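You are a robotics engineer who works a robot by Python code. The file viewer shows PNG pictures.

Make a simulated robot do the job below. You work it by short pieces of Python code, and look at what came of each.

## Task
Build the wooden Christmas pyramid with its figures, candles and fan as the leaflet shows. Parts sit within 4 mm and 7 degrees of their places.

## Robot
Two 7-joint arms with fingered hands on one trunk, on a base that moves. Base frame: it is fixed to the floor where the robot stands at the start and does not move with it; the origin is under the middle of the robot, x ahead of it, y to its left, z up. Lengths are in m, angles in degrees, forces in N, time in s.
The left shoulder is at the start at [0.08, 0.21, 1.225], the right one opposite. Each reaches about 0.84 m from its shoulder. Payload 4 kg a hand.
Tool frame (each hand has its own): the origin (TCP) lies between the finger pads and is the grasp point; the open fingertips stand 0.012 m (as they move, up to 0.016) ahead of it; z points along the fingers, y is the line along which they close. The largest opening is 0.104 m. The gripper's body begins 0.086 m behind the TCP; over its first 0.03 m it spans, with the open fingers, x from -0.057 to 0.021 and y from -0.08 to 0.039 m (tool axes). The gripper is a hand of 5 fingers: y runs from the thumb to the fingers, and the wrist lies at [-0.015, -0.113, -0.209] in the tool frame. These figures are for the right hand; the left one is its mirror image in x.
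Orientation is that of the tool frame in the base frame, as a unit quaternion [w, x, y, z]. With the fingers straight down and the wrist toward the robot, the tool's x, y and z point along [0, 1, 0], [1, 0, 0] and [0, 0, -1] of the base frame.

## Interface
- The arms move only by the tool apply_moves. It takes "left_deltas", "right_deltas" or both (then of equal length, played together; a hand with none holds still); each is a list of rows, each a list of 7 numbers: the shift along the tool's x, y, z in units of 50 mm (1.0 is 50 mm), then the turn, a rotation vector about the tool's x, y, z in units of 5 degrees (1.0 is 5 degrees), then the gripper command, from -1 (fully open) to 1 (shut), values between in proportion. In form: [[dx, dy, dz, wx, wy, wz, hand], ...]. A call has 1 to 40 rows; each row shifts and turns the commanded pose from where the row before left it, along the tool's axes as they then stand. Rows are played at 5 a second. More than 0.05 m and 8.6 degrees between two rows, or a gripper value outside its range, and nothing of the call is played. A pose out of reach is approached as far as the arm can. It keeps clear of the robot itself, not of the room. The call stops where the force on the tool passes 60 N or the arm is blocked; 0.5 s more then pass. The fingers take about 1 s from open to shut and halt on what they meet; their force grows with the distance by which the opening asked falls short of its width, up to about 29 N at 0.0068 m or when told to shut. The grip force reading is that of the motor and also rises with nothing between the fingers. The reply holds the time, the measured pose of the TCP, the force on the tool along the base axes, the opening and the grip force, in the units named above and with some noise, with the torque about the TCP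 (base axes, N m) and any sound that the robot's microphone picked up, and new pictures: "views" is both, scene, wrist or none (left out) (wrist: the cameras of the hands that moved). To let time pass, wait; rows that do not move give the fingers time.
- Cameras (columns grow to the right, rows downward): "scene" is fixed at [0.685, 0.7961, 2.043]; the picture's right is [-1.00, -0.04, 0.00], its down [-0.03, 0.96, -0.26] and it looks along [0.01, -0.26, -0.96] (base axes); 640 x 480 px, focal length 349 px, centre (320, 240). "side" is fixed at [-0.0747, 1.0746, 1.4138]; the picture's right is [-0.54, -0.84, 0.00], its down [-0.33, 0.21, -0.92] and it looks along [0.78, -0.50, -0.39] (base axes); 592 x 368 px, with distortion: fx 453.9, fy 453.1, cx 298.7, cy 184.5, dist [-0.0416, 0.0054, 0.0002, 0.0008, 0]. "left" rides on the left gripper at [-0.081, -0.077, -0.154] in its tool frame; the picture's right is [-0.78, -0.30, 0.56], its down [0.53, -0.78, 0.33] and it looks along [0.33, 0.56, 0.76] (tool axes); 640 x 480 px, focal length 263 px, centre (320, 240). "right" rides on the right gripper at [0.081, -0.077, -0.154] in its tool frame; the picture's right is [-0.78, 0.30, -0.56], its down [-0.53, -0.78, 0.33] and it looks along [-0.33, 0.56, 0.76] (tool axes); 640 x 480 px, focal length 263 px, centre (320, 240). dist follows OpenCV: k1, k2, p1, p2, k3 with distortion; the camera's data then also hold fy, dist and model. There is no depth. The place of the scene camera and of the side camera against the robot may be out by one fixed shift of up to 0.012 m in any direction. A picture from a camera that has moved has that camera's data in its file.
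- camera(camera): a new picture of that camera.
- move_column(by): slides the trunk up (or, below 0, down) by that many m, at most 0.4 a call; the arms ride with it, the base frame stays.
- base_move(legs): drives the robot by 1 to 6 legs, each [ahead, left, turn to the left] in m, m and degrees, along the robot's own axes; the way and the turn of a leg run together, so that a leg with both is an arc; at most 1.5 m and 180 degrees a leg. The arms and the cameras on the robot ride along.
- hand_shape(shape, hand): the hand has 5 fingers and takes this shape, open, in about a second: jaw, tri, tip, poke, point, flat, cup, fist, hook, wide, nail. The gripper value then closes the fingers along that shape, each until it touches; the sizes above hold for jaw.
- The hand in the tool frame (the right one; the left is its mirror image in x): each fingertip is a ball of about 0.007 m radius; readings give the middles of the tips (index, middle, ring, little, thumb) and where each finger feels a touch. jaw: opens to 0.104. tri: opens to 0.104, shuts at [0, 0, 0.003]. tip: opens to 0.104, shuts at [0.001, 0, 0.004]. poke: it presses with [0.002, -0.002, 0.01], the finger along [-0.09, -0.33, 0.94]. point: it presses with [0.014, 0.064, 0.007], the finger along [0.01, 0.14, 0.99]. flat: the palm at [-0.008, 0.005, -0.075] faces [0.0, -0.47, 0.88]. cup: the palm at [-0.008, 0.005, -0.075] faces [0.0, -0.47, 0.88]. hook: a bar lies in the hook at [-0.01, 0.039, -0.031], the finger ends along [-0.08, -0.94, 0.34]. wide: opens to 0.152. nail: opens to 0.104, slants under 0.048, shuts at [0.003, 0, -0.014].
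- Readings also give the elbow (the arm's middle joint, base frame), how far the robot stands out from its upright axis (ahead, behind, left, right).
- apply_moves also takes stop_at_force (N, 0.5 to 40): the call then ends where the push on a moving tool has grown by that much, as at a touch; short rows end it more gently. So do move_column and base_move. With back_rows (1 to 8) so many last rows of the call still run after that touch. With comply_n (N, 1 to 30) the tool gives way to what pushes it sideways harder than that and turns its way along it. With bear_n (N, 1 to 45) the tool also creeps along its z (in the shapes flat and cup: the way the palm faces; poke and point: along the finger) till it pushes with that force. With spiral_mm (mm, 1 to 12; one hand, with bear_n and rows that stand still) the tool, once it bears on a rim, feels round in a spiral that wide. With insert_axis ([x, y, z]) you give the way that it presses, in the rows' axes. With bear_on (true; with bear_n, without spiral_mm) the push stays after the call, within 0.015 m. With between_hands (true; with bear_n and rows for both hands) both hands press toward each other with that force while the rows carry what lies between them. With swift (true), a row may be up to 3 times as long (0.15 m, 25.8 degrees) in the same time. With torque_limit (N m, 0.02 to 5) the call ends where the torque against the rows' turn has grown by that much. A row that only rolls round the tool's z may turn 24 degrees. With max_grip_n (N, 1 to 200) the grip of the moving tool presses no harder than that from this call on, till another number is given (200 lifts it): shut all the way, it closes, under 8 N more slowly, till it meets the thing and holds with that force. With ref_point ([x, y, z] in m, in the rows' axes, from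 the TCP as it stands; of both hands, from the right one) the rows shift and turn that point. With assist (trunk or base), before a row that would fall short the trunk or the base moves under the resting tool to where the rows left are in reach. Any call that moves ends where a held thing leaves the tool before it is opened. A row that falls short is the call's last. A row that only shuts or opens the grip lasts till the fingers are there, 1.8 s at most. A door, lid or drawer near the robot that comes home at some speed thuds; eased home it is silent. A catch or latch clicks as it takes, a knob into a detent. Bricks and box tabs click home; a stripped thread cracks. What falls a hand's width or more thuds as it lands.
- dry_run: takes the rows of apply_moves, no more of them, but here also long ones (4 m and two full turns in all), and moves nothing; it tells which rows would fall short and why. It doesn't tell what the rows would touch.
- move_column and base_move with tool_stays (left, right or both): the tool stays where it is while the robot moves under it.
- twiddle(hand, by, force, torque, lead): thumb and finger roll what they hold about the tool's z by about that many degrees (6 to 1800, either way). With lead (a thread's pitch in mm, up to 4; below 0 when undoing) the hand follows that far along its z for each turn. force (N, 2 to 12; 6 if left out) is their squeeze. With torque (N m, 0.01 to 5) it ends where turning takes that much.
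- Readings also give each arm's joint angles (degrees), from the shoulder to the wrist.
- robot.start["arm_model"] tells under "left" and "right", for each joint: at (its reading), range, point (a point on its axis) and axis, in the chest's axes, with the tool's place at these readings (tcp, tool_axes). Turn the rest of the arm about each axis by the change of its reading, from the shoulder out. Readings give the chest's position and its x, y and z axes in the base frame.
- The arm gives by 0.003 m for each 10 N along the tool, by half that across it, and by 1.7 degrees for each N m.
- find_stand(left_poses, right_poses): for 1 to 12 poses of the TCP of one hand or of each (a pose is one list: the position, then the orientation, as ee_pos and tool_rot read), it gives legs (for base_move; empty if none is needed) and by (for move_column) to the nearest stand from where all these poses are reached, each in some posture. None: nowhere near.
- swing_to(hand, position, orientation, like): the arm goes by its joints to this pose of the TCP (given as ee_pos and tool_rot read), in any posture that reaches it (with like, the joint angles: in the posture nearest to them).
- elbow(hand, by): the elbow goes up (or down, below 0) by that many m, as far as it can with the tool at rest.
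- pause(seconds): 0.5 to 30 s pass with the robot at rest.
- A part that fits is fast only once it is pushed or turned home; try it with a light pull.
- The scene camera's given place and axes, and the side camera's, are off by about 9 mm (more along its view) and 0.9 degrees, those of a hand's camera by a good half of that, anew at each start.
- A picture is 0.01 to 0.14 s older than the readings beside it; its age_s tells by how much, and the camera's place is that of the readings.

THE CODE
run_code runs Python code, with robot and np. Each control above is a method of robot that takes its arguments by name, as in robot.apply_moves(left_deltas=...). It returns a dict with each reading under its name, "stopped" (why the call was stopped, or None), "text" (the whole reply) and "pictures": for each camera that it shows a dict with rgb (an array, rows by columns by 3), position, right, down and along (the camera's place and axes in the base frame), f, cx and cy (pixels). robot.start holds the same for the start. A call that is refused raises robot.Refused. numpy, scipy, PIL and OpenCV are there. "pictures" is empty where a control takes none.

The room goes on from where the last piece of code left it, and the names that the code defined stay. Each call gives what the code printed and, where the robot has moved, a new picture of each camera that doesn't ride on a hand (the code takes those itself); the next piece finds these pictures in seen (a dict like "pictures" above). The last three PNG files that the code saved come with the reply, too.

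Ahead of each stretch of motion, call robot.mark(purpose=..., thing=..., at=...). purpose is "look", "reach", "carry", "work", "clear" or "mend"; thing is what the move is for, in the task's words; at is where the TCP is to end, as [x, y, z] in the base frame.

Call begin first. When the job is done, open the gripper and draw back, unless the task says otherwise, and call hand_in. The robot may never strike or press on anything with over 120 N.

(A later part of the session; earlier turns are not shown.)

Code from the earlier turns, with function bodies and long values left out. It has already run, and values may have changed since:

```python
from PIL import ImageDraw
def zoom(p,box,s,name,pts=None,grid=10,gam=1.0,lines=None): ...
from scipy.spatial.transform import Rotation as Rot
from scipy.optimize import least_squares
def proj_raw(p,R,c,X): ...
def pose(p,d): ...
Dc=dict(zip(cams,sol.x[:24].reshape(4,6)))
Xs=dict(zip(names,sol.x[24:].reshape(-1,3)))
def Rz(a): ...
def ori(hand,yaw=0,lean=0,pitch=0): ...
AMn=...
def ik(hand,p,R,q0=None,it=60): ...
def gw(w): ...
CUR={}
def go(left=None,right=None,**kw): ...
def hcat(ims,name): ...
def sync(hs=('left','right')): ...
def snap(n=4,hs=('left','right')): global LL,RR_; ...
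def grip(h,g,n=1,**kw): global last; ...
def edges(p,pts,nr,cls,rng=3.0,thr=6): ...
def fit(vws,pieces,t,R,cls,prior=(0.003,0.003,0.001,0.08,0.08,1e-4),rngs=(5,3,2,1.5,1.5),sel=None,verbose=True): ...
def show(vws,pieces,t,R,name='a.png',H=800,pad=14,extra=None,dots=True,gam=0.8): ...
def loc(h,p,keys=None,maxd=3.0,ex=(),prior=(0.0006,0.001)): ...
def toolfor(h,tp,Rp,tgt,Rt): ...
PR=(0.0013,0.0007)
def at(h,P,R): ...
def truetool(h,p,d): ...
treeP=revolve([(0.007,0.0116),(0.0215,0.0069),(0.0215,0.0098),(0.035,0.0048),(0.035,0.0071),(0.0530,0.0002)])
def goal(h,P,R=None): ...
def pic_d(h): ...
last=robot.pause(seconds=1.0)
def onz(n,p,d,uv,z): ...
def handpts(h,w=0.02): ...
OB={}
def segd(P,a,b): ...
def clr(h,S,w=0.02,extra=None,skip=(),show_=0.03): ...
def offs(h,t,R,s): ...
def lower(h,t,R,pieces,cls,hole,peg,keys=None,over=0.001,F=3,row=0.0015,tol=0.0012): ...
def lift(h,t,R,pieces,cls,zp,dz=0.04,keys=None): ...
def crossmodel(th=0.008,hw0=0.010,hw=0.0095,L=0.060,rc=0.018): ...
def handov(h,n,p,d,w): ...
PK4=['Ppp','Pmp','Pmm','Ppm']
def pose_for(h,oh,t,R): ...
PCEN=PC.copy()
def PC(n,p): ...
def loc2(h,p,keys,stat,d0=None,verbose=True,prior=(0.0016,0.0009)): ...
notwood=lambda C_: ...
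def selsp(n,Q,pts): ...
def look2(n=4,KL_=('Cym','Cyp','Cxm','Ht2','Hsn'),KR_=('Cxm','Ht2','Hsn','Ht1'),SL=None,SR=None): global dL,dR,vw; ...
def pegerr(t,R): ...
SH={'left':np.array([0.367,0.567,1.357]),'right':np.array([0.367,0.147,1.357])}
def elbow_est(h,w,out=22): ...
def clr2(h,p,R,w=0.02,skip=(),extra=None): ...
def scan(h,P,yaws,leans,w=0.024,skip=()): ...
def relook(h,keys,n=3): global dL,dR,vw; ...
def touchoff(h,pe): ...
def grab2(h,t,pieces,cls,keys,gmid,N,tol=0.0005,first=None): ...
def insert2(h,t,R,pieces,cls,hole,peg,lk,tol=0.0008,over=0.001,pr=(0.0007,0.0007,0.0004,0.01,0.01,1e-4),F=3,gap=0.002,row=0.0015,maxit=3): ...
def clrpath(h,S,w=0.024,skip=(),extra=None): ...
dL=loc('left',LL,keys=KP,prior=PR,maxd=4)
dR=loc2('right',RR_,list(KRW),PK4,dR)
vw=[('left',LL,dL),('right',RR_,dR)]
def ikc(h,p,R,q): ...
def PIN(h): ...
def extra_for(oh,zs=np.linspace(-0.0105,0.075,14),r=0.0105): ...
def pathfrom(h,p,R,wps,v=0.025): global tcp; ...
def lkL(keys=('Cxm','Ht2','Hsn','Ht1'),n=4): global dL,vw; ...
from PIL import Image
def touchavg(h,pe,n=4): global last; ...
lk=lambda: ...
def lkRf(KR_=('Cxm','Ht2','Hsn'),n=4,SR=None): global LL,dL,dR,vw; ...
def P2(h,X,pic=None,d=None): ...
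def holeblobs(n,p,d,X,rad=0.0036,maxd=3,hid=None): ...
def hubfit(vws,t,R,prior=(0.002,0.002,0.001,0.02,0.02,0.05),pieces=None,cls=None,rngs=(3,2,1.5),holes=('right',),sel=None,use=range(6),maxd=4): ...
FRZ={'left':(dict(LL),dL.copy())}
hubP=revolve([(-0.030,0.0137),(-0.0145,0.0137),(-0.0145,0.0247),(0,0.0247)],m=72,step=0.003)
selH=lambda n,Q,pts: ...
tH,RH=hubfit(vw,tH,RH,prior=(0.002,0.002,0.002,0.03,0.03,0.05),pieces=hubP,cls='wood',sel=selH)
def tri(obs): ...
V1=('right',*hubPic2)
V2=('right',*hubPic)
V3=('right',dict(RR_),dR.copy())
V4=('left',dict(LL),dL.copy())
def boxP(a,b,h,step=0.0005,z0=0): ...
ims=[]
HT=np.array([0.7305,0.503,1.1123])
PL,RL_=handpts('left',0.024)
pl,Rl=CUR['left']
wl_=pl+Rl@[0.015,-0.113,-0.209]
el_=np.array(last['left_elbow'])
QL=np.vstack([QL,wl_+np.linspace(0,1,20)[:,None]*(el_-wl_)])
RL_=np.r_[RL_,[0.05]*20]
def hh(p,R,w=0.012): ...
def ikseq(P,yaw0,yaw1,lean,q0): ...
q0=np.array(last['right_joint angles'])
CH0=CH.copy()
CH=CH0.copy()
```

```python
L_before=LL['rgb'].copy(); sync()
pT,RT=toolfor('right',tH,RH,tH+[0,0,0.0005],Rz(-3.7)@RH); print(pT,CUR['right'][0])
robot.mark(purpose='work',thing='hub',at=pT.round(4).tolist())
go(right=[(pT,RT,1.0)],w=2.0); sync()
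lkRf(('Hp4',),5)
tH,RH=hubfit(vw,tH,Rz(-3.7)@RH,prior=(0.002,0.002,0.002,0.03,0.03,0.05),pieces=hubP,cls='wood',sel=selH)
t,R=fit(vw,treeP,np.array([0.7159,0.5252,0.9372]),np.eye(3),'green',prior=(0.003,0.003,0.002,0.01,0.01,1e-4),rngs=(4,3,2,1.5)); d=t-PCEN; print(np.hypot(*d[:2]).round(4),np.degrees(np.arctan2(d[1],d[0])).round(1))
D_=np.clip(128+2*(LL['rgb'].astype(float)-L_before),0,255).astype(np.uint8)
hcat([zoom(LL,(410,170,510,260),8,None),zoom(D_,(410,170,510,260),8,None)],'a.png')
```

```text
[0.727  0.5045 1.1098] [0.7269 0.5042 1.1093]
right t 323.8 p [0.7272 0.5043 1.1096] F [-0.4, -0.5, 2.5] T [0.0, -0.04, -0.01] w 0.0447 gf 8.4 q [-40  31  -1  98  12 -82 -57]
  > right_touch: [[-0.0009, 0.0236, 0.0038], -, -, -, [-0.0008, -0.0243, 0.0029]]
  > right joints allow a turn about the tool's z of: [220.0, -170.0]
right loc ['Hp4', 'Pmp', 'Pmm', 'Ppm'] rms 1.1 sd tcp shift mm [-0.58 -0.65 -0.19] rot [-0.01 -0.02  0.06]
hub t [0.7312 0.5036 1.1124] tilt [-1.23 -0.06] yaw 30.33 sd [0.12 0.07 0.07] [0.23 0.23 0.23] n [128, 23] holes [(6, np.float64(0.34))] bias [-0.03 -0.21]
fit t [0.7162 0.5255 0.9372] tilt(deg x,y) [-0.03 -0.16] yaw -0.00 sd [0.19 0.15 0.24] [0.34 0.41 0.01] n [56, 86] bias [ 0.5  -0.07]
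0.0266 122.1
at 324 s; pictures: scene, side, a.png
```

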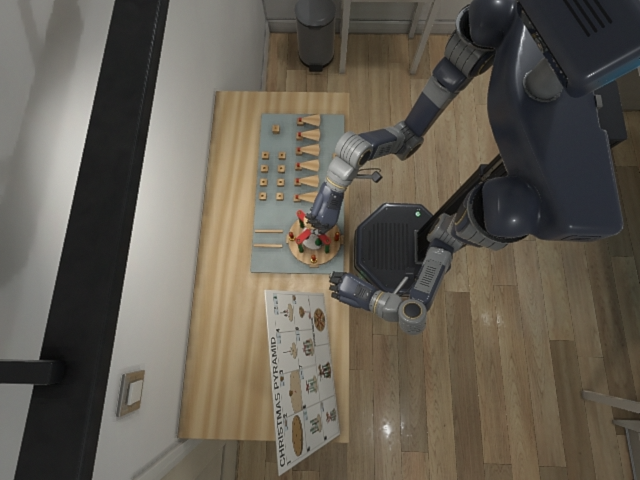

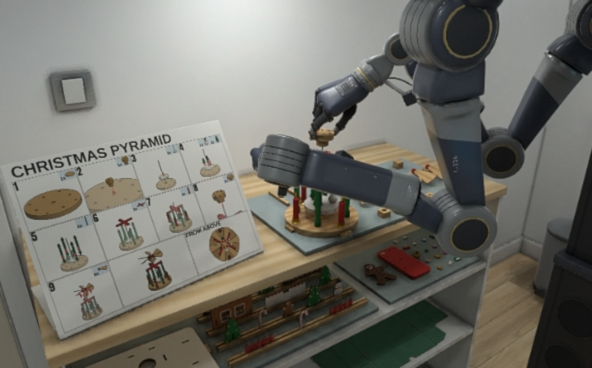

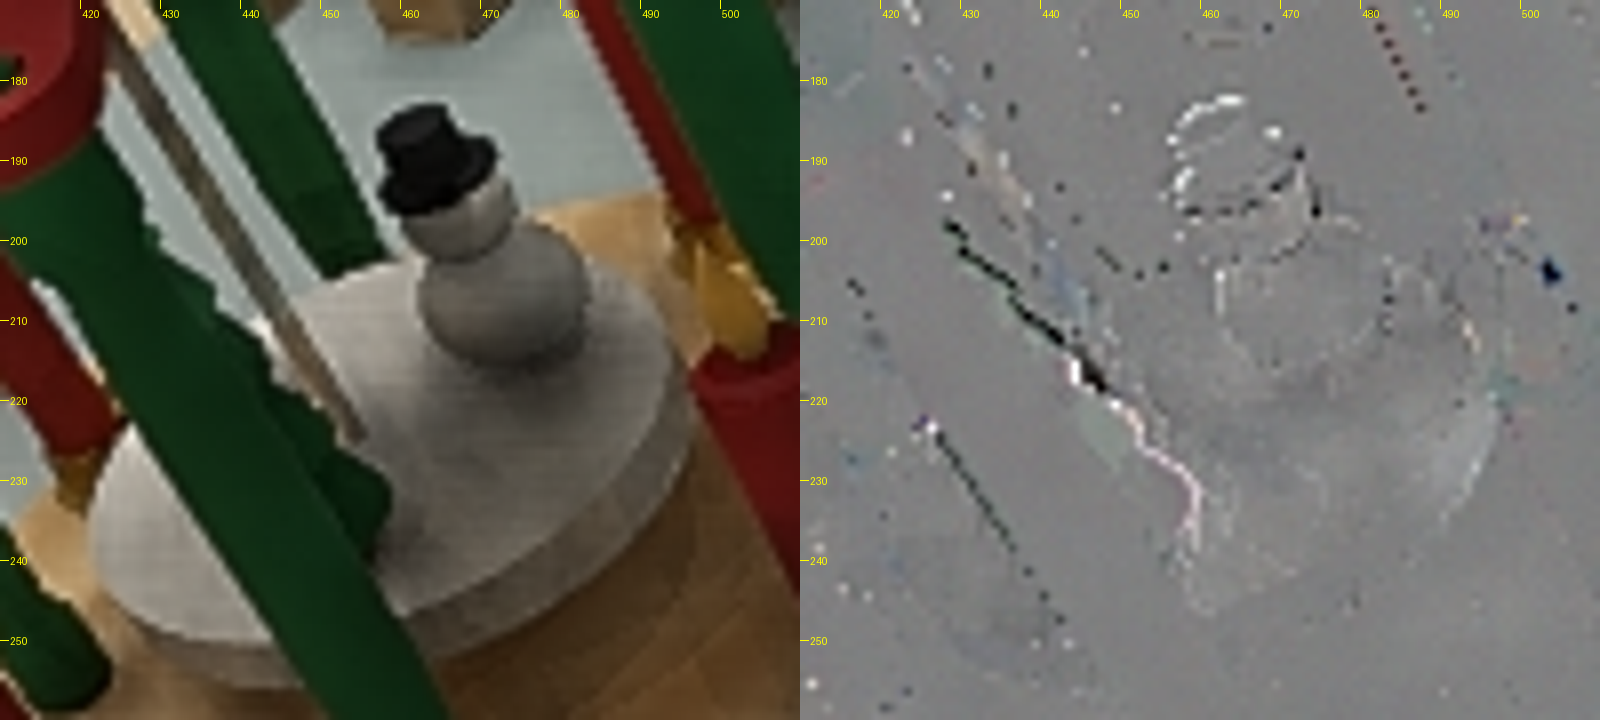

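```python
OB['hub']=(np.r_[HT[:2],1.100],np.r_[HT[:2],1.1001],0.026)
sync(); p0,R0=CUR['right']
for ln in (-30,-27,-24):
    Rg=ori('right',91.1,ln,-1.2); Pk=np.r_[0.7965,0.359,0.9168]
    for dz in (0,0.03): clr('right',[(at('right',Pk+[0,0,dz],Rg),Rg)],0.02); 
    print(clr2('right',at('right',Pk,Rg),Rg,0.02))
Rg=ori('right',91.1,-27,-1.2); g20=gw(0.02); ph=at('right',Pk+[0,-0.003,0.03],Rg)
wr=[(p0+[0,0,0.03],R0,gw(0.062)),(np.array([0.765,0.40,1.14]),Rg,gw(0.04)),(np.array([0.80,0.335,1.04]),Rg,g20),(ph,Rg,g20)]
S=go(right=wr,v=0.035,blend=0.02,dry=True); print([ (int(clr2('right',s[0],s[1],0.104*(1-s[2])/2)[0]*1000),clr2('right',s[0],s[1],0.104*(1-s[2])/2)[1]) for s in S['right']])
Rp=ori('right',180.3,-30.5,-1.2)
S=go(right=[(p0+[0,0,0.03],R0,1),(at('right',HT+[0,-0.019,0.025],Rp),Rp,1),(at('right',HT+[0,-0.019,0.009],Rp),Rp,1)],dry=True)
```

```text
zmin 0.9082; Cym 0.010 (row 0 at [0.011, 0.045, -0.08])
zmin 0.9382; Cym 0.021 (row 0 at [0.009, 0.044, -0.065])
(np.float64(0.009693487777469569), 'Cym')
zmin 0.9083; Cym 0.011 (row 0 at [0.011, 0.045, -0.08])
zmin 0.9383; Cym 0.024 (row 0 at [0.009, 0.044, -0.065])
(np.float64(0.011483834008005234), 'Cym')
zmin 0.9084; Cym 0.014 (row 0 at [0.011, 0.045, -0.08])
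zmin 0.9384; Cym 0.026 (row 0 at [0.009, 0.043, -0.06])
(np.float64(0.013810845018624958), 'Cym')
12 rows; every row is in reach
right fingertips at the last pose, as now bent (base frame): [[0.796, 0.385, 0.946], [0.775, 0.351, 1.005], [0.788, 0.35, 1.018], [0.796, 0.349, 1.029], [0.796, 0.326, 0.945]]
[(-4, 'hub'), (7, 'hub'), (7, 'hub'), (29, 'hub'), (48, 'hub'), (52, 'hub'), (65, 'hub'), (65, 'crossB'), (64, 'crossB'), (53, 'crossB'), (35, 'Cym'), (25, 'Cym')]
16 rows; every row is in reach
right fingertips at the last pose, as now bent (base frame): [[0.702, 0.483, 1.12], [0.735, 0.458, 1.177], [0.736, 0.47, 1.191], [0.737, 0.477, 1.202], [0.761, 0.482, 1.119]]
at 324 s; pictures: scene, side
```

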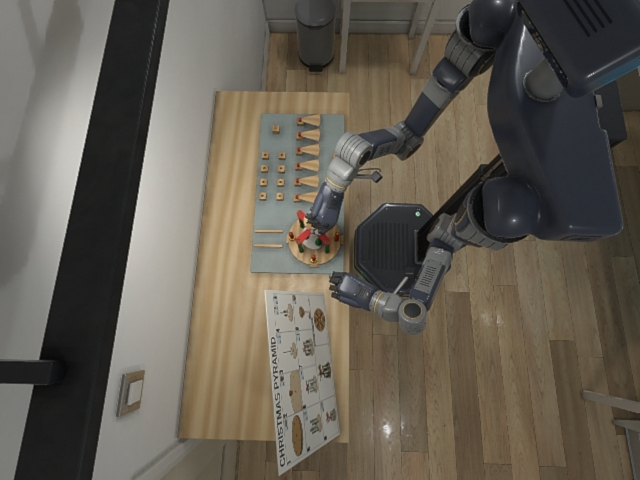

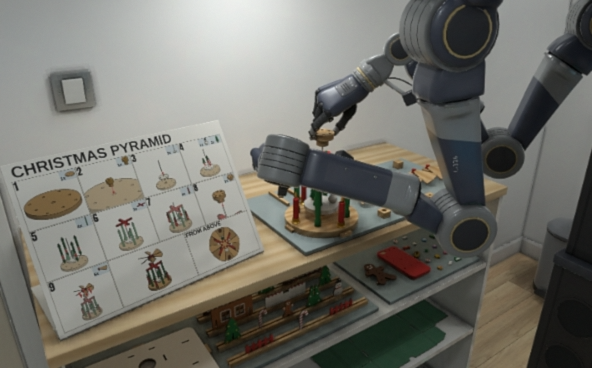

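```python
robot.mark(purpose='clear',thing='hub',at=(p0+[0,0,0.04]).round(4).tolist())
grip('right',gw(0.064),2)
lkRf(('Hp4',),5)
tH,RH=hubfit(vw,tH,RH,prior=(0.002,0.002,0.002,0.05,0.05,0.1),pieces=hubP,cls='wood',sel=selH); show(vw,hubP,tH,RH,pad=15)
```

```text
right t 325.8 p [0.728  0.5036 1.1074] F [0.1, -0.3, 0.3] T [0.03, -0.02, -0.02] w 0.0624 gf 0.1 q [-40  31  -2  98  12 -82 -57]
  > left_mean force: [0.06, -0.06, -0.03]
  > right_mean force: [-0.05, 0.17, 0.74]
  > right joints allow a turn about the tool's z of: [220.0, -170.0]
  tips [[0.0001, 0.0375, 0.0036], [0.0005, -0.0403, 0.0032]]
right loc ['Hp4', 'Pmp', 'Pmm', 'Ppm'] rms 1.2 sd tcp shift mm [-1.34  0.44  0.48] rot [ 0.   -0.01  0.07]
hub t [0.7288 0.5032 1.1125] tilt [-0.25  0.48] yaw 31.05 sd [0.11 0.06 0.07] [0.24 0.22 0.25] n [142, 29] holes [(6, np.float64(0.94))] bias [-0.11 -0.19]
at 326 s; pictures: scene, side, a.png
```

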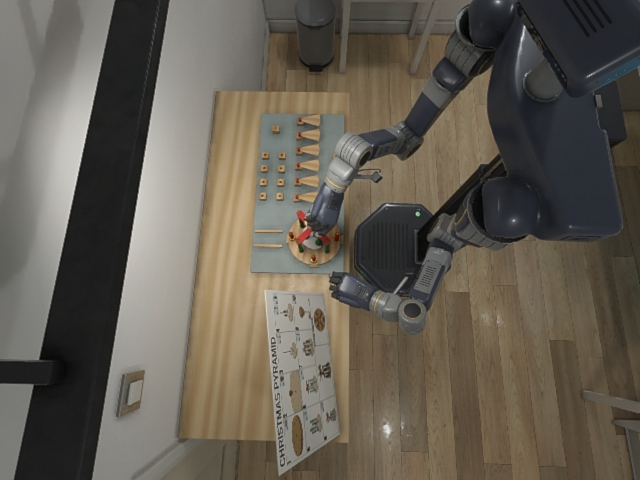

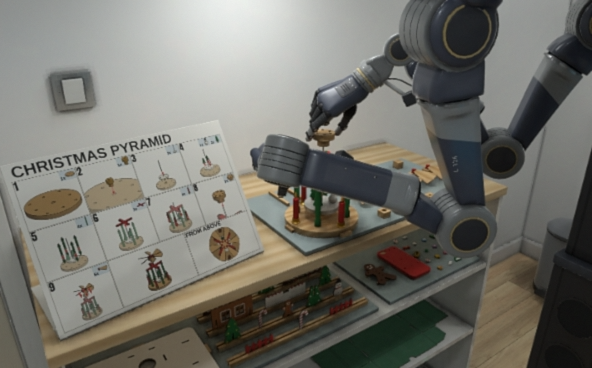

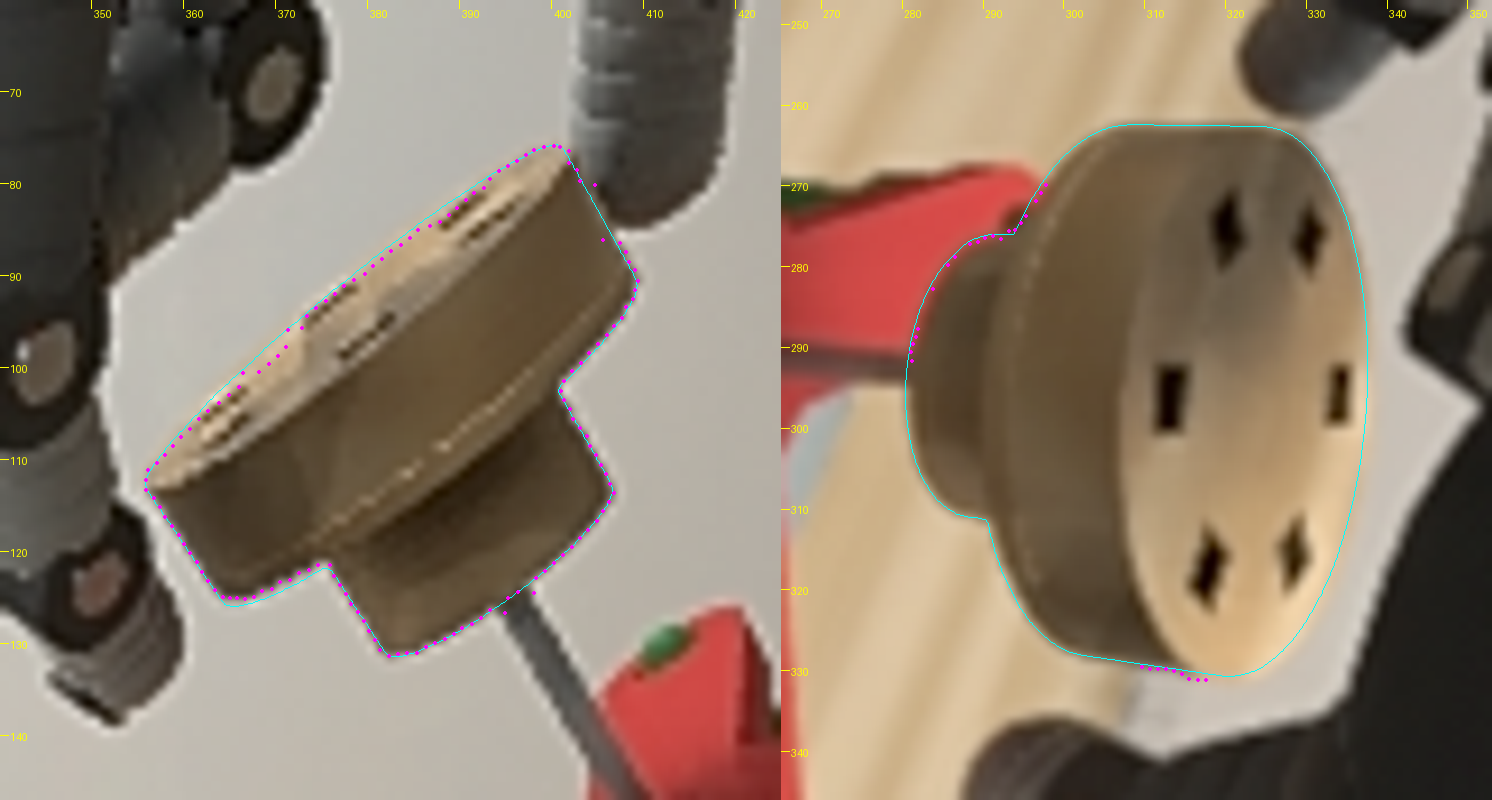

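```python
sync(); p0,R0=CUR['right']
Rg=ori('right',91.1,-28,-1.2); ph=at('right',Pk+[0,-0.002,0.028],Rg)
wr=[(p0+[0,0,0.04],R0,gw(0.064)),(np.array([0.765,0.40,1.145]),Rg,gw(0.04)),(np.array([0.80,0.335,1.04]),Rg,g20),(ph,Rg,g20)]
robot.mark(purpose='reach',thing='blade',at=at('right',Pk,Rg).round(4).tolist())
go(right=wr,v=0.035,blend=0.02); sync()
KB=['Hp1','Hp2','Hp3','Hp4','Hc1','Hc2','Hc3','Hc4']
def lkT(keys=KB,n=5):
    global dL,dR,vw,LL
    snap(n); rgb=LL['rgb']; LL=dict(FRZ['left'][0]); LL['rgb']=rgb; dL=FRZ['left'][1].copy()
    dR=loc('right',RR_,keys=keys,prior=PR,maxd=4); vw=[('left',LL,dL),('right',RR_,dR)]
lkT(); k6Pic=(dict(RR_),dR.copy())
Image.fromarray(np.clip(RR_['rgb'],0,255).astype(np.uint8)).resize((1280,960),Image.LANCZOS).save('b.png')
zoom(RR_,(170,230,340,350),9,'a.png',gam=0.8)
```

```text
right t 328.7 p [0.795  0.3572 0.9489] F [0.7, -0.3, -0.1] T [0.0, -0.01, -0.02] w 0.0187 gf 0.0 q [-21  17   7  84  32 -69 -92]
  > right joints allow a turn about the tool's z of: [50.0, -180.0]
right loc ['Hp3', 'Hc2', 'Hc3'] rms 0.16 tcp shift mm [-1.49 -0.8  -0.29] rot [ 0.01 -0.    0.  ]
at 329 s; pictures: scene, side, b.png, a.png
```

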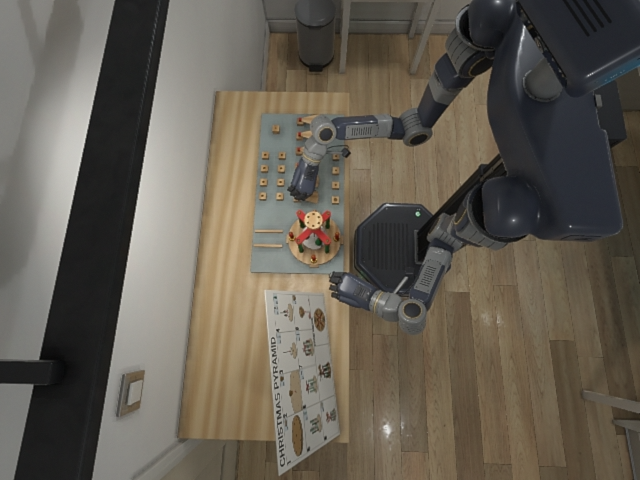

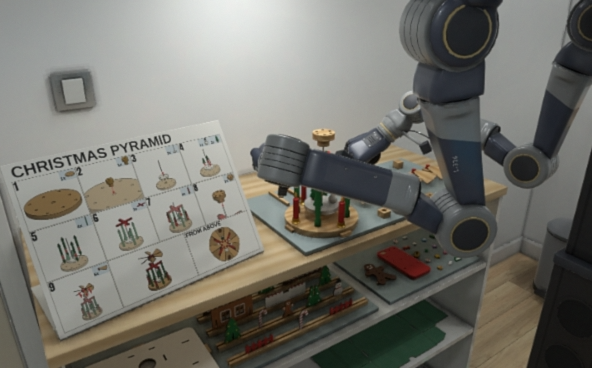

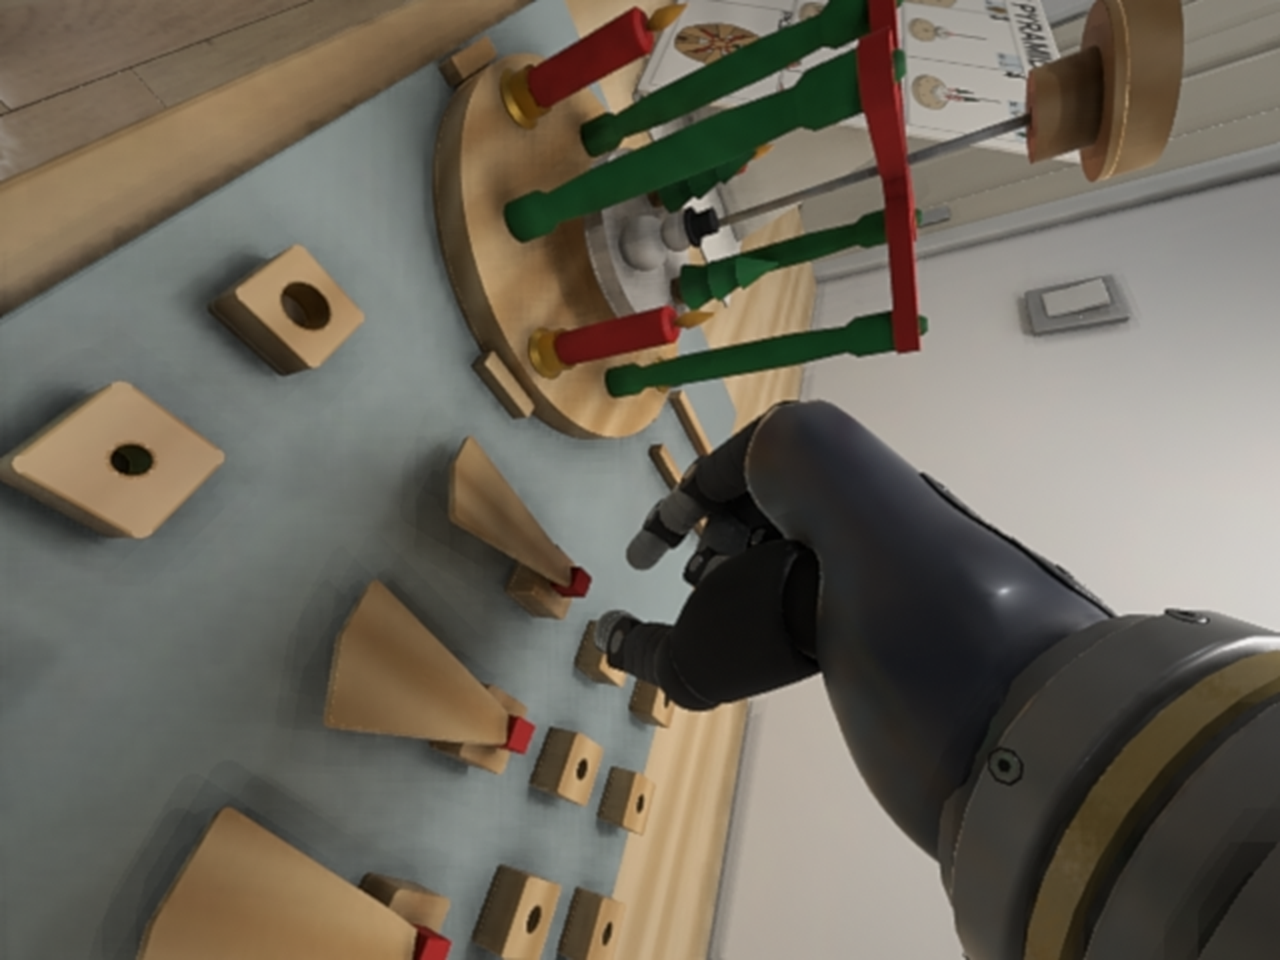

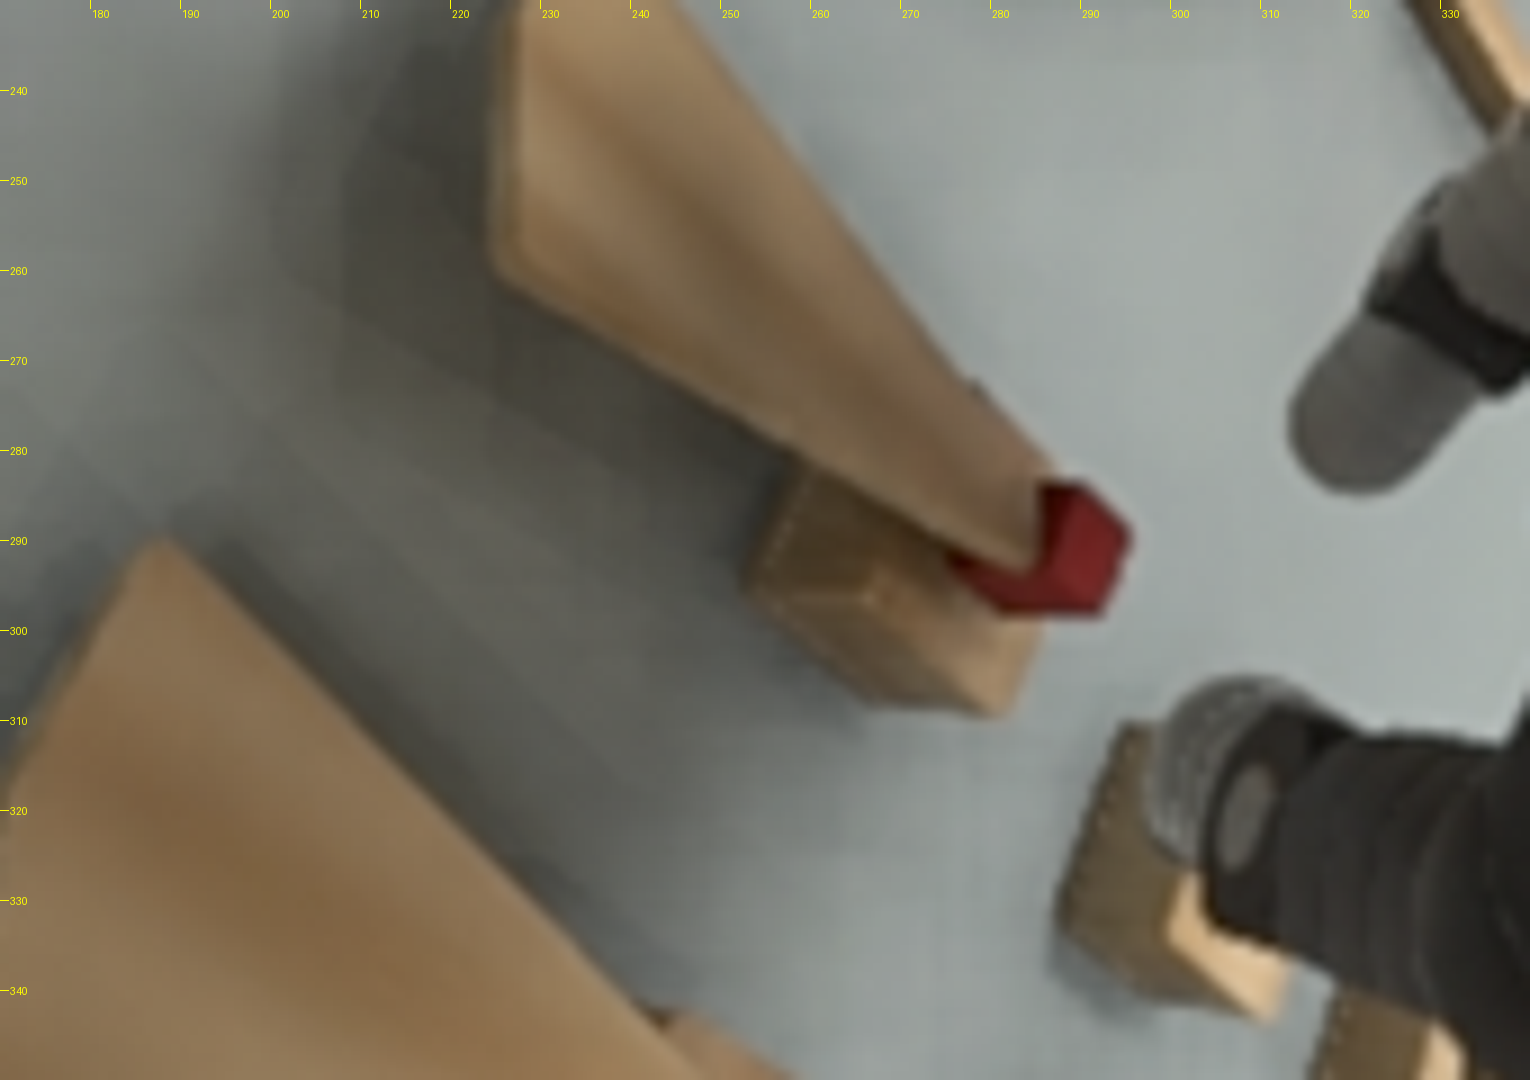

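```python
def prism(top,bot):
    """convex prism from two matching loops -> verts, edges(i,j,f1,f2), planes"""
    n=len(top); V=np.vstack([top,bot]); c=V.mean(0); F=[list(range(n)),list(range(n,2*n))]+[[i,(i+1)%n,n+(i+1)%n,n+i] for i in range(n)]
    N=[]
    for f in F:
        v=np.cross(V[f[1]]-V[f[0]],V[f[2]]-V[f[1]]); v/=np.linalg.norm(v)
        if v@(V[f[0]]-c)<0: v=-v
        N.append(np.r_[v,v@V[f[0]]])
    E=[(i,(i+1)%n,0,2+i) for i in range(n)]+[(n+i,n+(i+1)%n,1,2+i) for i in range(n)]+[(i,n+i,2+i,2+(i-1)%n) for i in range(n)]
    return V,E,np.array(N)
def sq(a,b,z): return np.array([[-a/2,-b/2,z],[a/2,-b/2,z],[a/2,b/2,z],[-a/2,b/2,z]])
BS=dict(a=10.,b=10.,h=12.,zc=8.,th=2.,phi=26.,w0=5.,x1=70.,w1=21.5,x2=74.5,pw=5.6,pl=10.)
def bmodel(s,peg=True):
    m={k:v/1000 for k,v in s.items()}; ph=np.radians(s['phi']); u=np.array([0,np.cos(ph),np.sin(ph)]); n=np.array([0,-np.sin(ph),np.cos(ph)])
    pts=np.array([[x,0,m['zc']]+w*u for x,w in [(m['a']/2,-m['w0']),(m['x1'],-m['w1']),(m['x2'],0),(m['x1'],m['w1']),(m['a']/2,m['w0'])]])
    M=[prism(sq(m['a'],m['b'],m['h']),sq(m['a'],m['b'],0)),prism(pts+n*m['th']/2,pts-n*m['th']/2)]
    if peg: M.append(prism(sq(m['pw'],m['pw'],0),sq(m['pw'],m['pw'],-m['pl'])))
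    return M
def hidden(Pn,c,N,eps=0.00015):
    d=c-Pn; L=np.linalg.norm(d,axis=1); d=d/L[:,None]; num=(N[:,3]-eps)[None]-Pn@N[:,:3].T; den=d@N[:,:3].T
    with np.errstate(divide='ignore',invalid='ignore'): tt_=num/den
    lo=np.where(den<0,tt_,0).max(1); hi=np.where(den>0,tt_,9).min(1); return (hi>np.maximum(lo,0)+1e-5)
def sphid(X,c,Cn,Rr):
    d=c-X; L=np.linalg.norm(d,axis=1); d=d/L[:,None]; v=Cn[None]-X[:,None]; s=np.clip((v*d[:,None]).sum(2),0,L[:,None]-0.04)
    return (np.linalg.norm(v-s[...,None]*d[:,None],axis=2)<Rr[None]).any(1)
def bsamples(M,t,R,p,ps,occ=None,occP=(),sp=1.0):
    c=R.T@(ps[1]-t); out=[]
    for k,(V,E,N) in enumerate(M):
        fr=N[:,:3]@c-N[:,3]>0; uv=proj_raw(p,*ps,t+V@R.T)
        for i,j,f1,f2 in E:
            if not(fr[f1] or fr[f2]): continue
            sil=fr[f1]!=fr[f2]
            if k>0 and not sil: continue
            if k==1 and {i%5,j%5}=={0,4}: continue
            if k==2 and i<4 and j<4: continue
            Lp=np.linalg.norm(uv[j]-uv[i]); n=int((Lp-2.0)/(sp if k!=1 else 2.5*sp))
            if n<1 or Lp>600: continue
            s=(1.0+(np.arange(n)+0.5)/n*(Lp-2.0))/Lp; Q=V[i]*(1-s[:,None])+V[j]*s[:,None]; ok=np.ones(n,bool)
            for k2,(V2,E2,N2) in enumerate(M):
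                if k2!=k: ok&=~hidden(Q,c,N2)
            X=t+Q@R.T
            if ((X-ps[1])@ps[0])[:,2].min()<0.02: continue
            if occ is not None: ok&=~sphid(X,ps[1],*occ)
            for N2 in occP: ok&=~hidden(X,ps[1],N2,eps=-0.0003)
            tg=(uv[j]-uv[i])/Lp; nr=np.array([-tg[1],tg[0]])
            if nr@(uv[i]-uv.mean(0))<0: nr=-nr
            for q in s[ok]: out.append((k,i,j,q,nr[0],nr[1],sil))
    return np.array(out) if out else np.zeros((0,7))
def bpts(M,S): 
    VV=np.zeros((3,10,3))
    for k,m in enumerate(M): VV[k,:len(m[0])]=m[0]
    k,i,j=S[:,:3].astype(int).T; return VV[k,i]*(1-S[:,3:4])+VV[k,j]*S[:,3:4]
def bmeasure(M,t,R,p,ps,rg,occ=None,occP=()):
    S=bsamples(M,t,R,p,ps,occ,occP)
    if len(S)==0: return S,np.zeros((0,2))
    uv=proj_raw(p,*ps,t+bpts(M,S)@R.T); nr=S[:,4:6]; off=np.zeros(len(S)); good=np.zeros(len(S),bool)
    for m,cls,thr in [(((S[:,0]==0)|(S[:,0]==2))&(S[:,6]==1),PEGCLS,6),((S[:,0]==0)&(S[:,6]==0),None,8),(S[:,0]==1,None,8)]:
        if m.any(): off[m],good[m]=edges(p,uv[m],nr[m],cls,rg,thr)
    good&=np.abs(off)<rg
    return S[good],(uv+nr*off[:,None])[good]
PEGCLS='red'
def bshow(vws,M,t,R,name='a.png',H=700,pad=8,D=None,cubeonly=False,extra=None):
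    ims=[]
    for i,(n,p,d) in enumerate(vws):
        ps=pose(p,Dc[n]+d); uvs=[proj_raw(p,*ps,t+m[0]@R.T) for m in M]; A=np.vstack([uvs[0]]+uvs[2:]) if cubeonly else np.vstack(uvs)
        lo=np.maximum(np.floor(A.min(0)-pad).astype(int),0); hi=np.minimum(np.ceil(A.max(0)+pad).astype(int),[640,480]); s=min(H/(hi[1]-lo[1]),(1750/len(vws))/(hi[0]-lo[0]))
        im=zoom(p,(*lo,*hi),s,None,gam=0.75,lines=[proj_raw(p,*ps,E) for E in extra] if extra else None); dr=ImageDraw.Draw(im)
        S=bsamples(M,t,R,p,ps,sp=0.4)
        if len(S):
            for q in proj_raw(p,*ps,t+bpts(M,S)@R.T): X,Y=(q-lo)*s; dr.ellipse([X-0.8,Y-0.8,X+0.8,Y+0.8],fill=(0,255,255))
        if D is not None:
            for q in D[i][3]: X,Y=(q-lo)*s; dr.ellipse([X-1.5,Y-1.5,X+1.5,Y+1.5],fill=(255,0,255))
        ims.append(im)
    return hcat(ims,name)
# joint shape + pose fit
V5=('right',*k6Pic)
BL={k:[np.r_[Xs[k][:2]+[0.0014,-0.0003],0.9079],Rz(181.1)@Rot.from_rotvec([0,np.radians(3.3),0]).as_matrix()] for k in ['k1','k2','k3','k4','k5','k6']}
obsB={'k6':[V1,V2,V3,V5],'k5':[V2,V4,V5],'k4':[V4,V5]}
keysS=['a','b','h','zc','th','phi','w0','x1','w1','x2']; prS=np.array([0.5,0.5,1,2,0.5,3,1,3,2,3]); S0=dict(BS); B0_={k:(BL[k][0].copy(),BL[k][1].copy()) for k in obsB}
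x=np.zeros(len(keysS)+18)
def unpack(x):
    s=dict(S0); 
    for i,k in enumerate(keysS): s[k]=S0[k]+x[i]
    return s,{k:(B0_[k][0]+x[10+6*i:13+6*i]/1000,Rot.from_rotvec(np.radians(x[13+6*i:16+6*i])).as_matrix()@B0_[k][1]) for i,k in enumerate(obsB)}
for rg in (6,4,3,2,1.5):
    s,B=unpack(x); M=bmodel(s,False); DD={}
    for k,Vs in obsB.items():
        DD[k]=[]
        for n,p,d in Vs:
            ps=pose(p,Dc[n]+d); S,tg=bmeasure(M,*B[k],p,ps,rg); DD[k].append((p,ps,S,tg))
    def f(x):
        s,B=unpack(x); M=bmodel(s,False); out=[]
        for k in DD:
            for p,ps,S,tg in DD[k]:
                if len(S): e=((proj_raw(p,*ps,B[k][0]+bpts(M,S)@B[k][1].T)-tg)*S[:,4:6]).sum(1)/0.4; out.append(0.6*np.sign(e)*np.sqrt(np.log1p(e*e)))
        return np.concatenate(out+[x[:10]/prS,x[10:]/np.tile([1,1,0.2,2,2,2],3)])
    x=least_squares(f,x).x
s,B=unpack(x); print({k:round(v,2) for k,v in s.items()})
for k in B: print(k,B[k][0].round(4),Rot.from_matrix(B[k][1]).as_euler('ZYX',degrees=True).round(2))
M=bmodel(s,False); bshow(obsB['k6'],M,*B['k6'],D=DD['k6'],name='a.png'); bshow(obsB['k6'],M,*B['k6'],D=DD['k6'],name='b.png',cubeonly=True); bshow(obsB['k5'],M,*B['k5'],D=DD['k5'],name='c.png')
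```

```text
{'a': np.float64(9.8), 'b': np.float64(9.59), 'h': np.float64(12.56), 'zc': np.float64(7.79), 'th': np.float64(2.58), 'phi': np.float64(27.39), 'w0': np.float64(5.61), 'x1': np.float64(69.36), 'w1': np.float64(21.57), 'x2': np.float64(73.47), 'pw': 5.6, 'pl': 10.0}
k6 [0.7978 0.3588 0.9081] [-178.92    2.93   -0.39]
k5 [0.799  0.2988 0.9078] [-178.97    1.7     0.13]
k4 [0.7997 0.2388 0.908 ] [-179.09    1.36    0.7 ]
at 329 s; pictures: a.png, b.png, c.png
```

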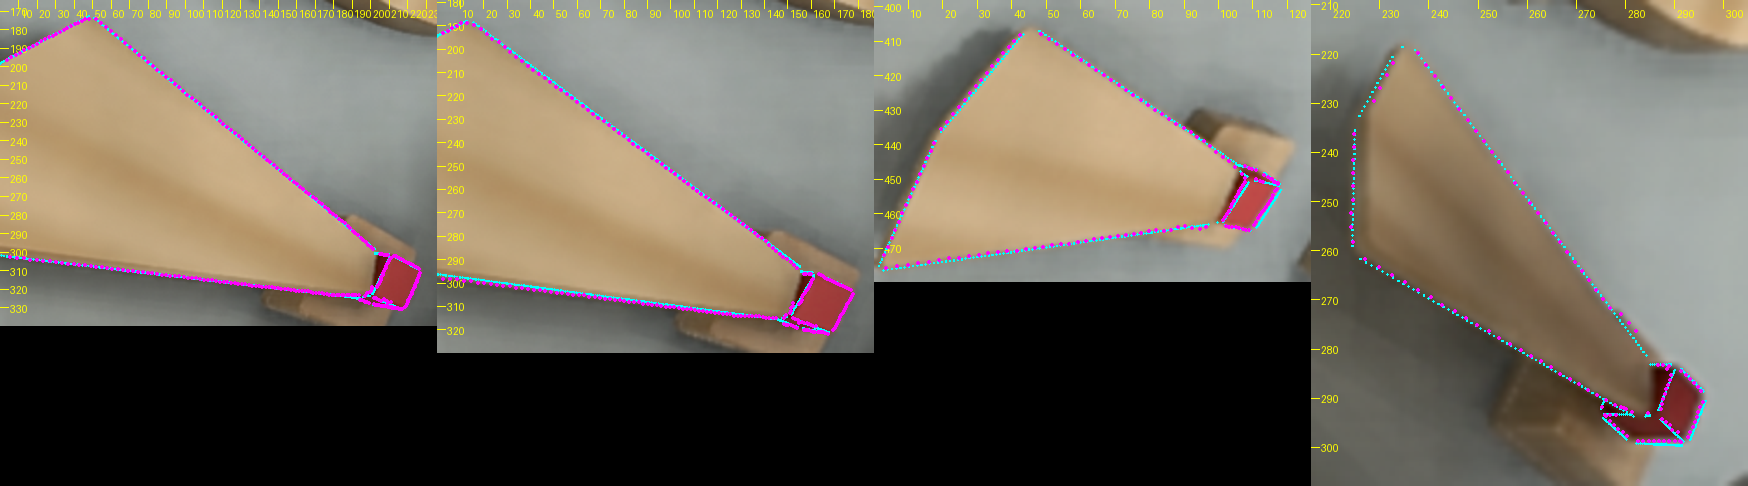

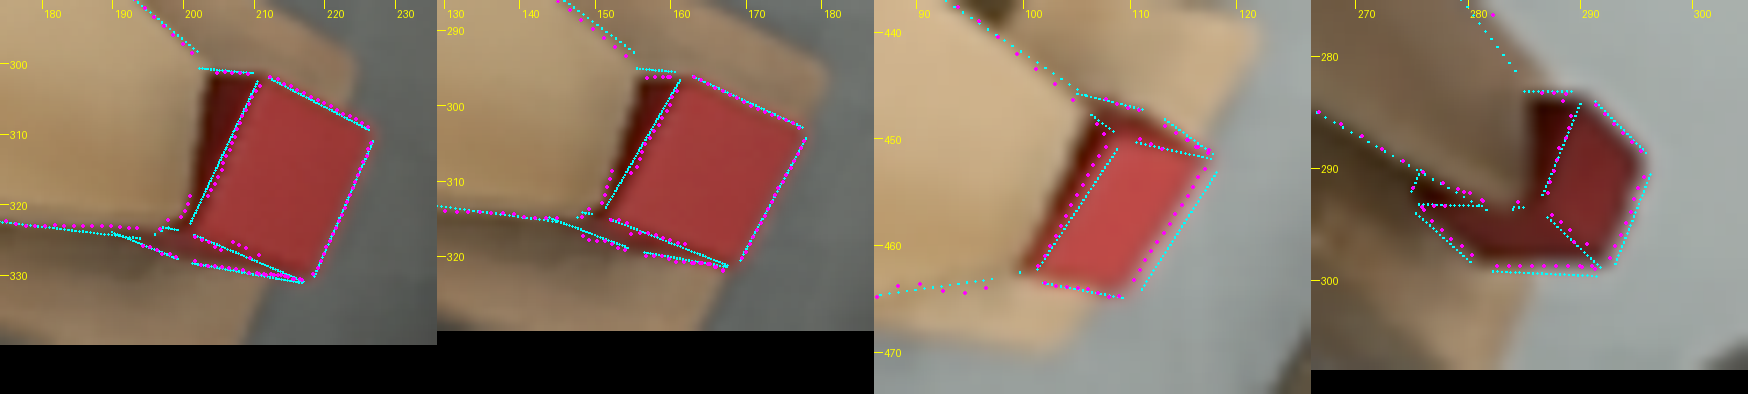

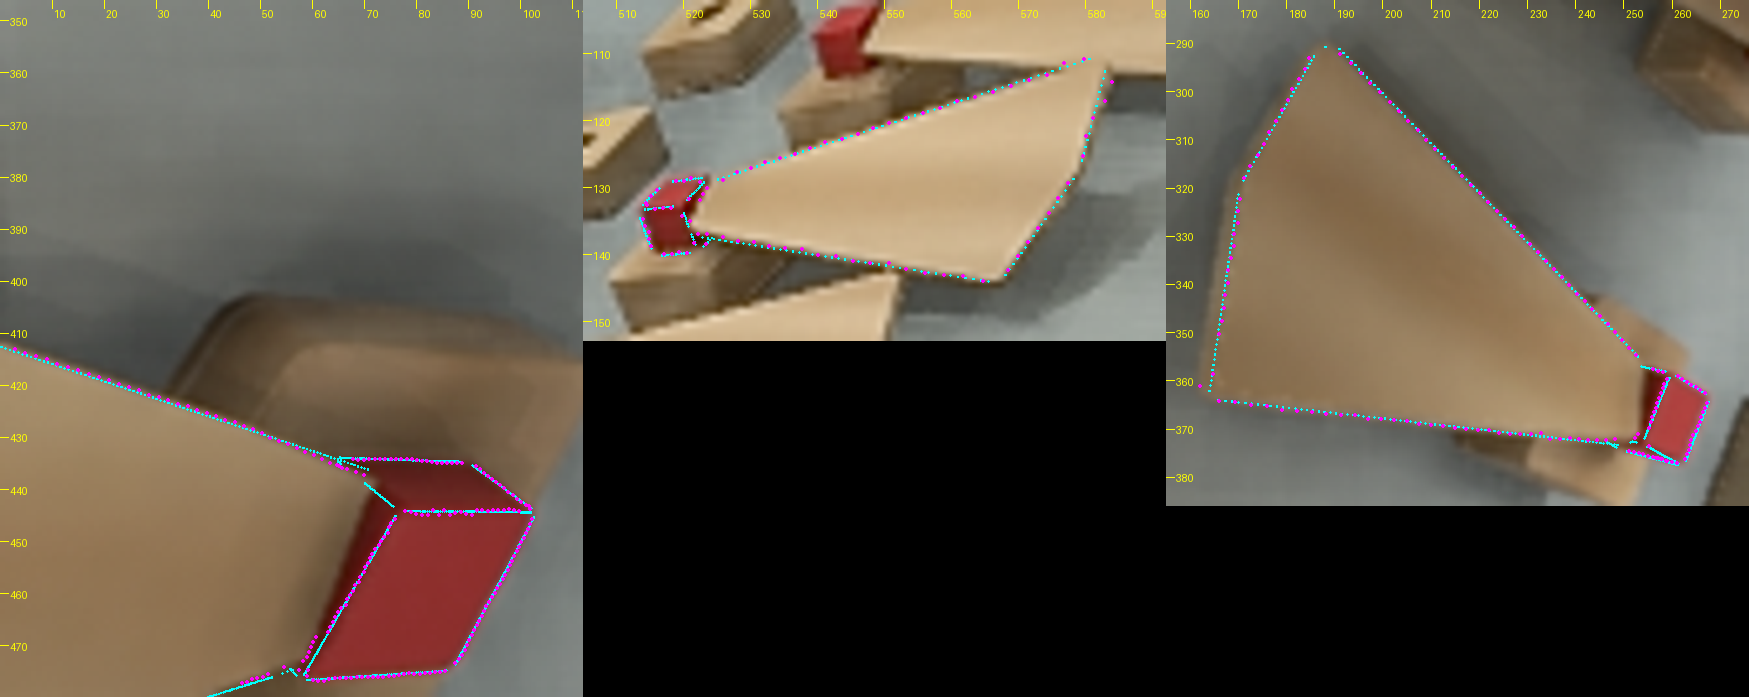

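```python
BS={k:float(v) for k,v in s.items()}; MB=bmodel(BS,False); MBp=bmodel(BS,True)
def PIN(h): return np.array([-0.0002,-0.0003,0.0034]) if h=='right' else np.array([-0.0002,0.0002,0.004])
def handocc(h='right',w=None):
    if w is None: w=max(0.006,last[h+'_gripper_width'])
    pt,Rt=truetool(h,*pic_d(h)); P,Rr=handpts(h,w); m=np.linalg.norm(P-[0.081,-0.077,-0.154],axis=1)>0.07
    return pt+P[m]@Rt.T,Rr[m]+0.0007
def bfit(vws,t,R,prior=(1,1,1,2,2,2),rngs=(4,3,2,1.5),M=None,occ='hand',occP=(),verbose=True,center=(0,0,0.008)):
    M=M or MB; t0=np.array(t,float); R0_=R.copy(); x=np.zeros(6); c0=np.array(center)
    if occ=='hand': occ=handocc()
    def P_(x):
        R=R0_@Rot.from_rotvec(np.radians(x[3:6])).as_matrix(); return t0+R0_@(x[:3]/1000+c0)-R@c0,R
    for rg in rngs:
        t,R=P_(x); D=[]
        for n,p,d in vws:
            ps=pose(p,Dc[n]+d); S,tg=bmeasure(M,t,R,p,ps,rg,occ,occP); D.append((p,ps,S,tg))
        def f(x):
            t,R=P_(x); out=[]
            for p,ps,S,tg in D:
                if len(S): e=((proj_raw(p,*ps,t+bpts(M,S)@R.T)-tg)*S[:,4:6]).sum(1)/0.4; out.append(0.6*np.sign(e)*np.sqrt(np.log1p(e*e)))
            return np.concatenate(out+[x/np.array(prior)])
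        s=least_squares(f,x); x=s.x
    t,R=P_(x); bfit.D=D
    if verbose: print('blade t',t.round(4),'yaw/pitch/roll',Rot.from_matrix(R).as_euler('ZYX',degrees=True).round(2),'dx',x.round(2),'sd',np.sqrt(np.diag(np.linalg.inv(s.jac.T@s.jac))).round(2),'n',[(int((d[2][:,0]==0).sum()),int((d[2][:,0]==1).sum()),int((d[2][:,0]==2).sum())) for d in D])
    return t,R
def pinchin(t,R,h='right'):
    pt,Rt=truetool(h,*pic_d(h)); q=R.T@(pt+Rt@PIN(h)-t); print('pinch in blade (out, side, up) mm',(q*1000).round(2),'pinch axis',(R.T@Rt[:,1]).round(3)); return q
KB=['Hp1','Hp2','Hp3','Hp4','Hc1','Hc2','Hc3','Hc4','Hsn','Ht1','Ht2']
dR=loc2('right',RR_,KB,PK4,dR); vw=[('left',LL,dL),('right',RR_,dR)]
tB,RB=bfit(vw[1:],*B['k6'],prior=(1,1,0.2,0.5,0.7,1)); pinchin(tB,RB)
PB=np.array([0.003,0,0.0095])
pg,_=goal('right',tB+RB@PB,Rg); print(pg)
go(right=[(pg,Rg,g20)],v=0.015); sync()
lkRf(KB,5)
tB,RB=bfit(vw[1:],tB,RB,prior=(1,1,0.2,0.5,0.7,1)); q=pinchin(tB,RB); bshow(vw[1:],MB,tB,RB,D=bfit.D,pad=30)
```

```text
right loc ['Hp3', 'Hc2', 'Hc3', 'Pmp', 'Pmm', 'Ppm'] rms 0.9 sd tcp shift mm [-1.82 -0.84 -0.23] rot [-0.01 -0.03  0.03]
blade t [0.7973 0.359  0.908 ] yaw/pitch/roll [-178.78    2.94   -0.2 ] dx [ 0.51 -0.23 -0.07  0.19  0.01  0.14] sd [0.28 0.17 0.19 0.27 0.32 0.23] n [(54, 69, 0)]
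pinch in blade (out, side, up) mm [ 0.49  2.67 37.81] pinch axis [ 0.009 -1.     0.012]
[0.7939 0.3599 0.9205]
right t 329.8 p [0.7938 0.3603 0.9195] F [0.1, 0.7, 0.4] T [-0.01, 0.01, 0.0] w 0.0197 gf 0.0 q [-21  16   7  79  34 -64 -95]
  > right joints allow a turn about the tool's z of: [50.0, -180.0]
right loc ['Ht2', 'Pmp', 'Pmm', 'Ppm'] rms 0.8 sd tcp shift mm [-0.76 -0.69 -0.06] rot [0.01 0.02 0.06]
blade t [0.7972 0.359  0.908 ] yaw/pitch/roll [-178.88    2.75    0.38] dx [ 0.08 -0.11 -0.06  0.58 -0.19 -0.09] sd [0.31 0.19 0.18 0.24 0.27 0.24] n [(48, 73, 0)]
pinch in blade (out, side, up) mm [ 1.99 -0.4   8.67] pinch axis [ 0.011 -0.999  0.031]
at 330 s; pictures: scene, side, a.png
```

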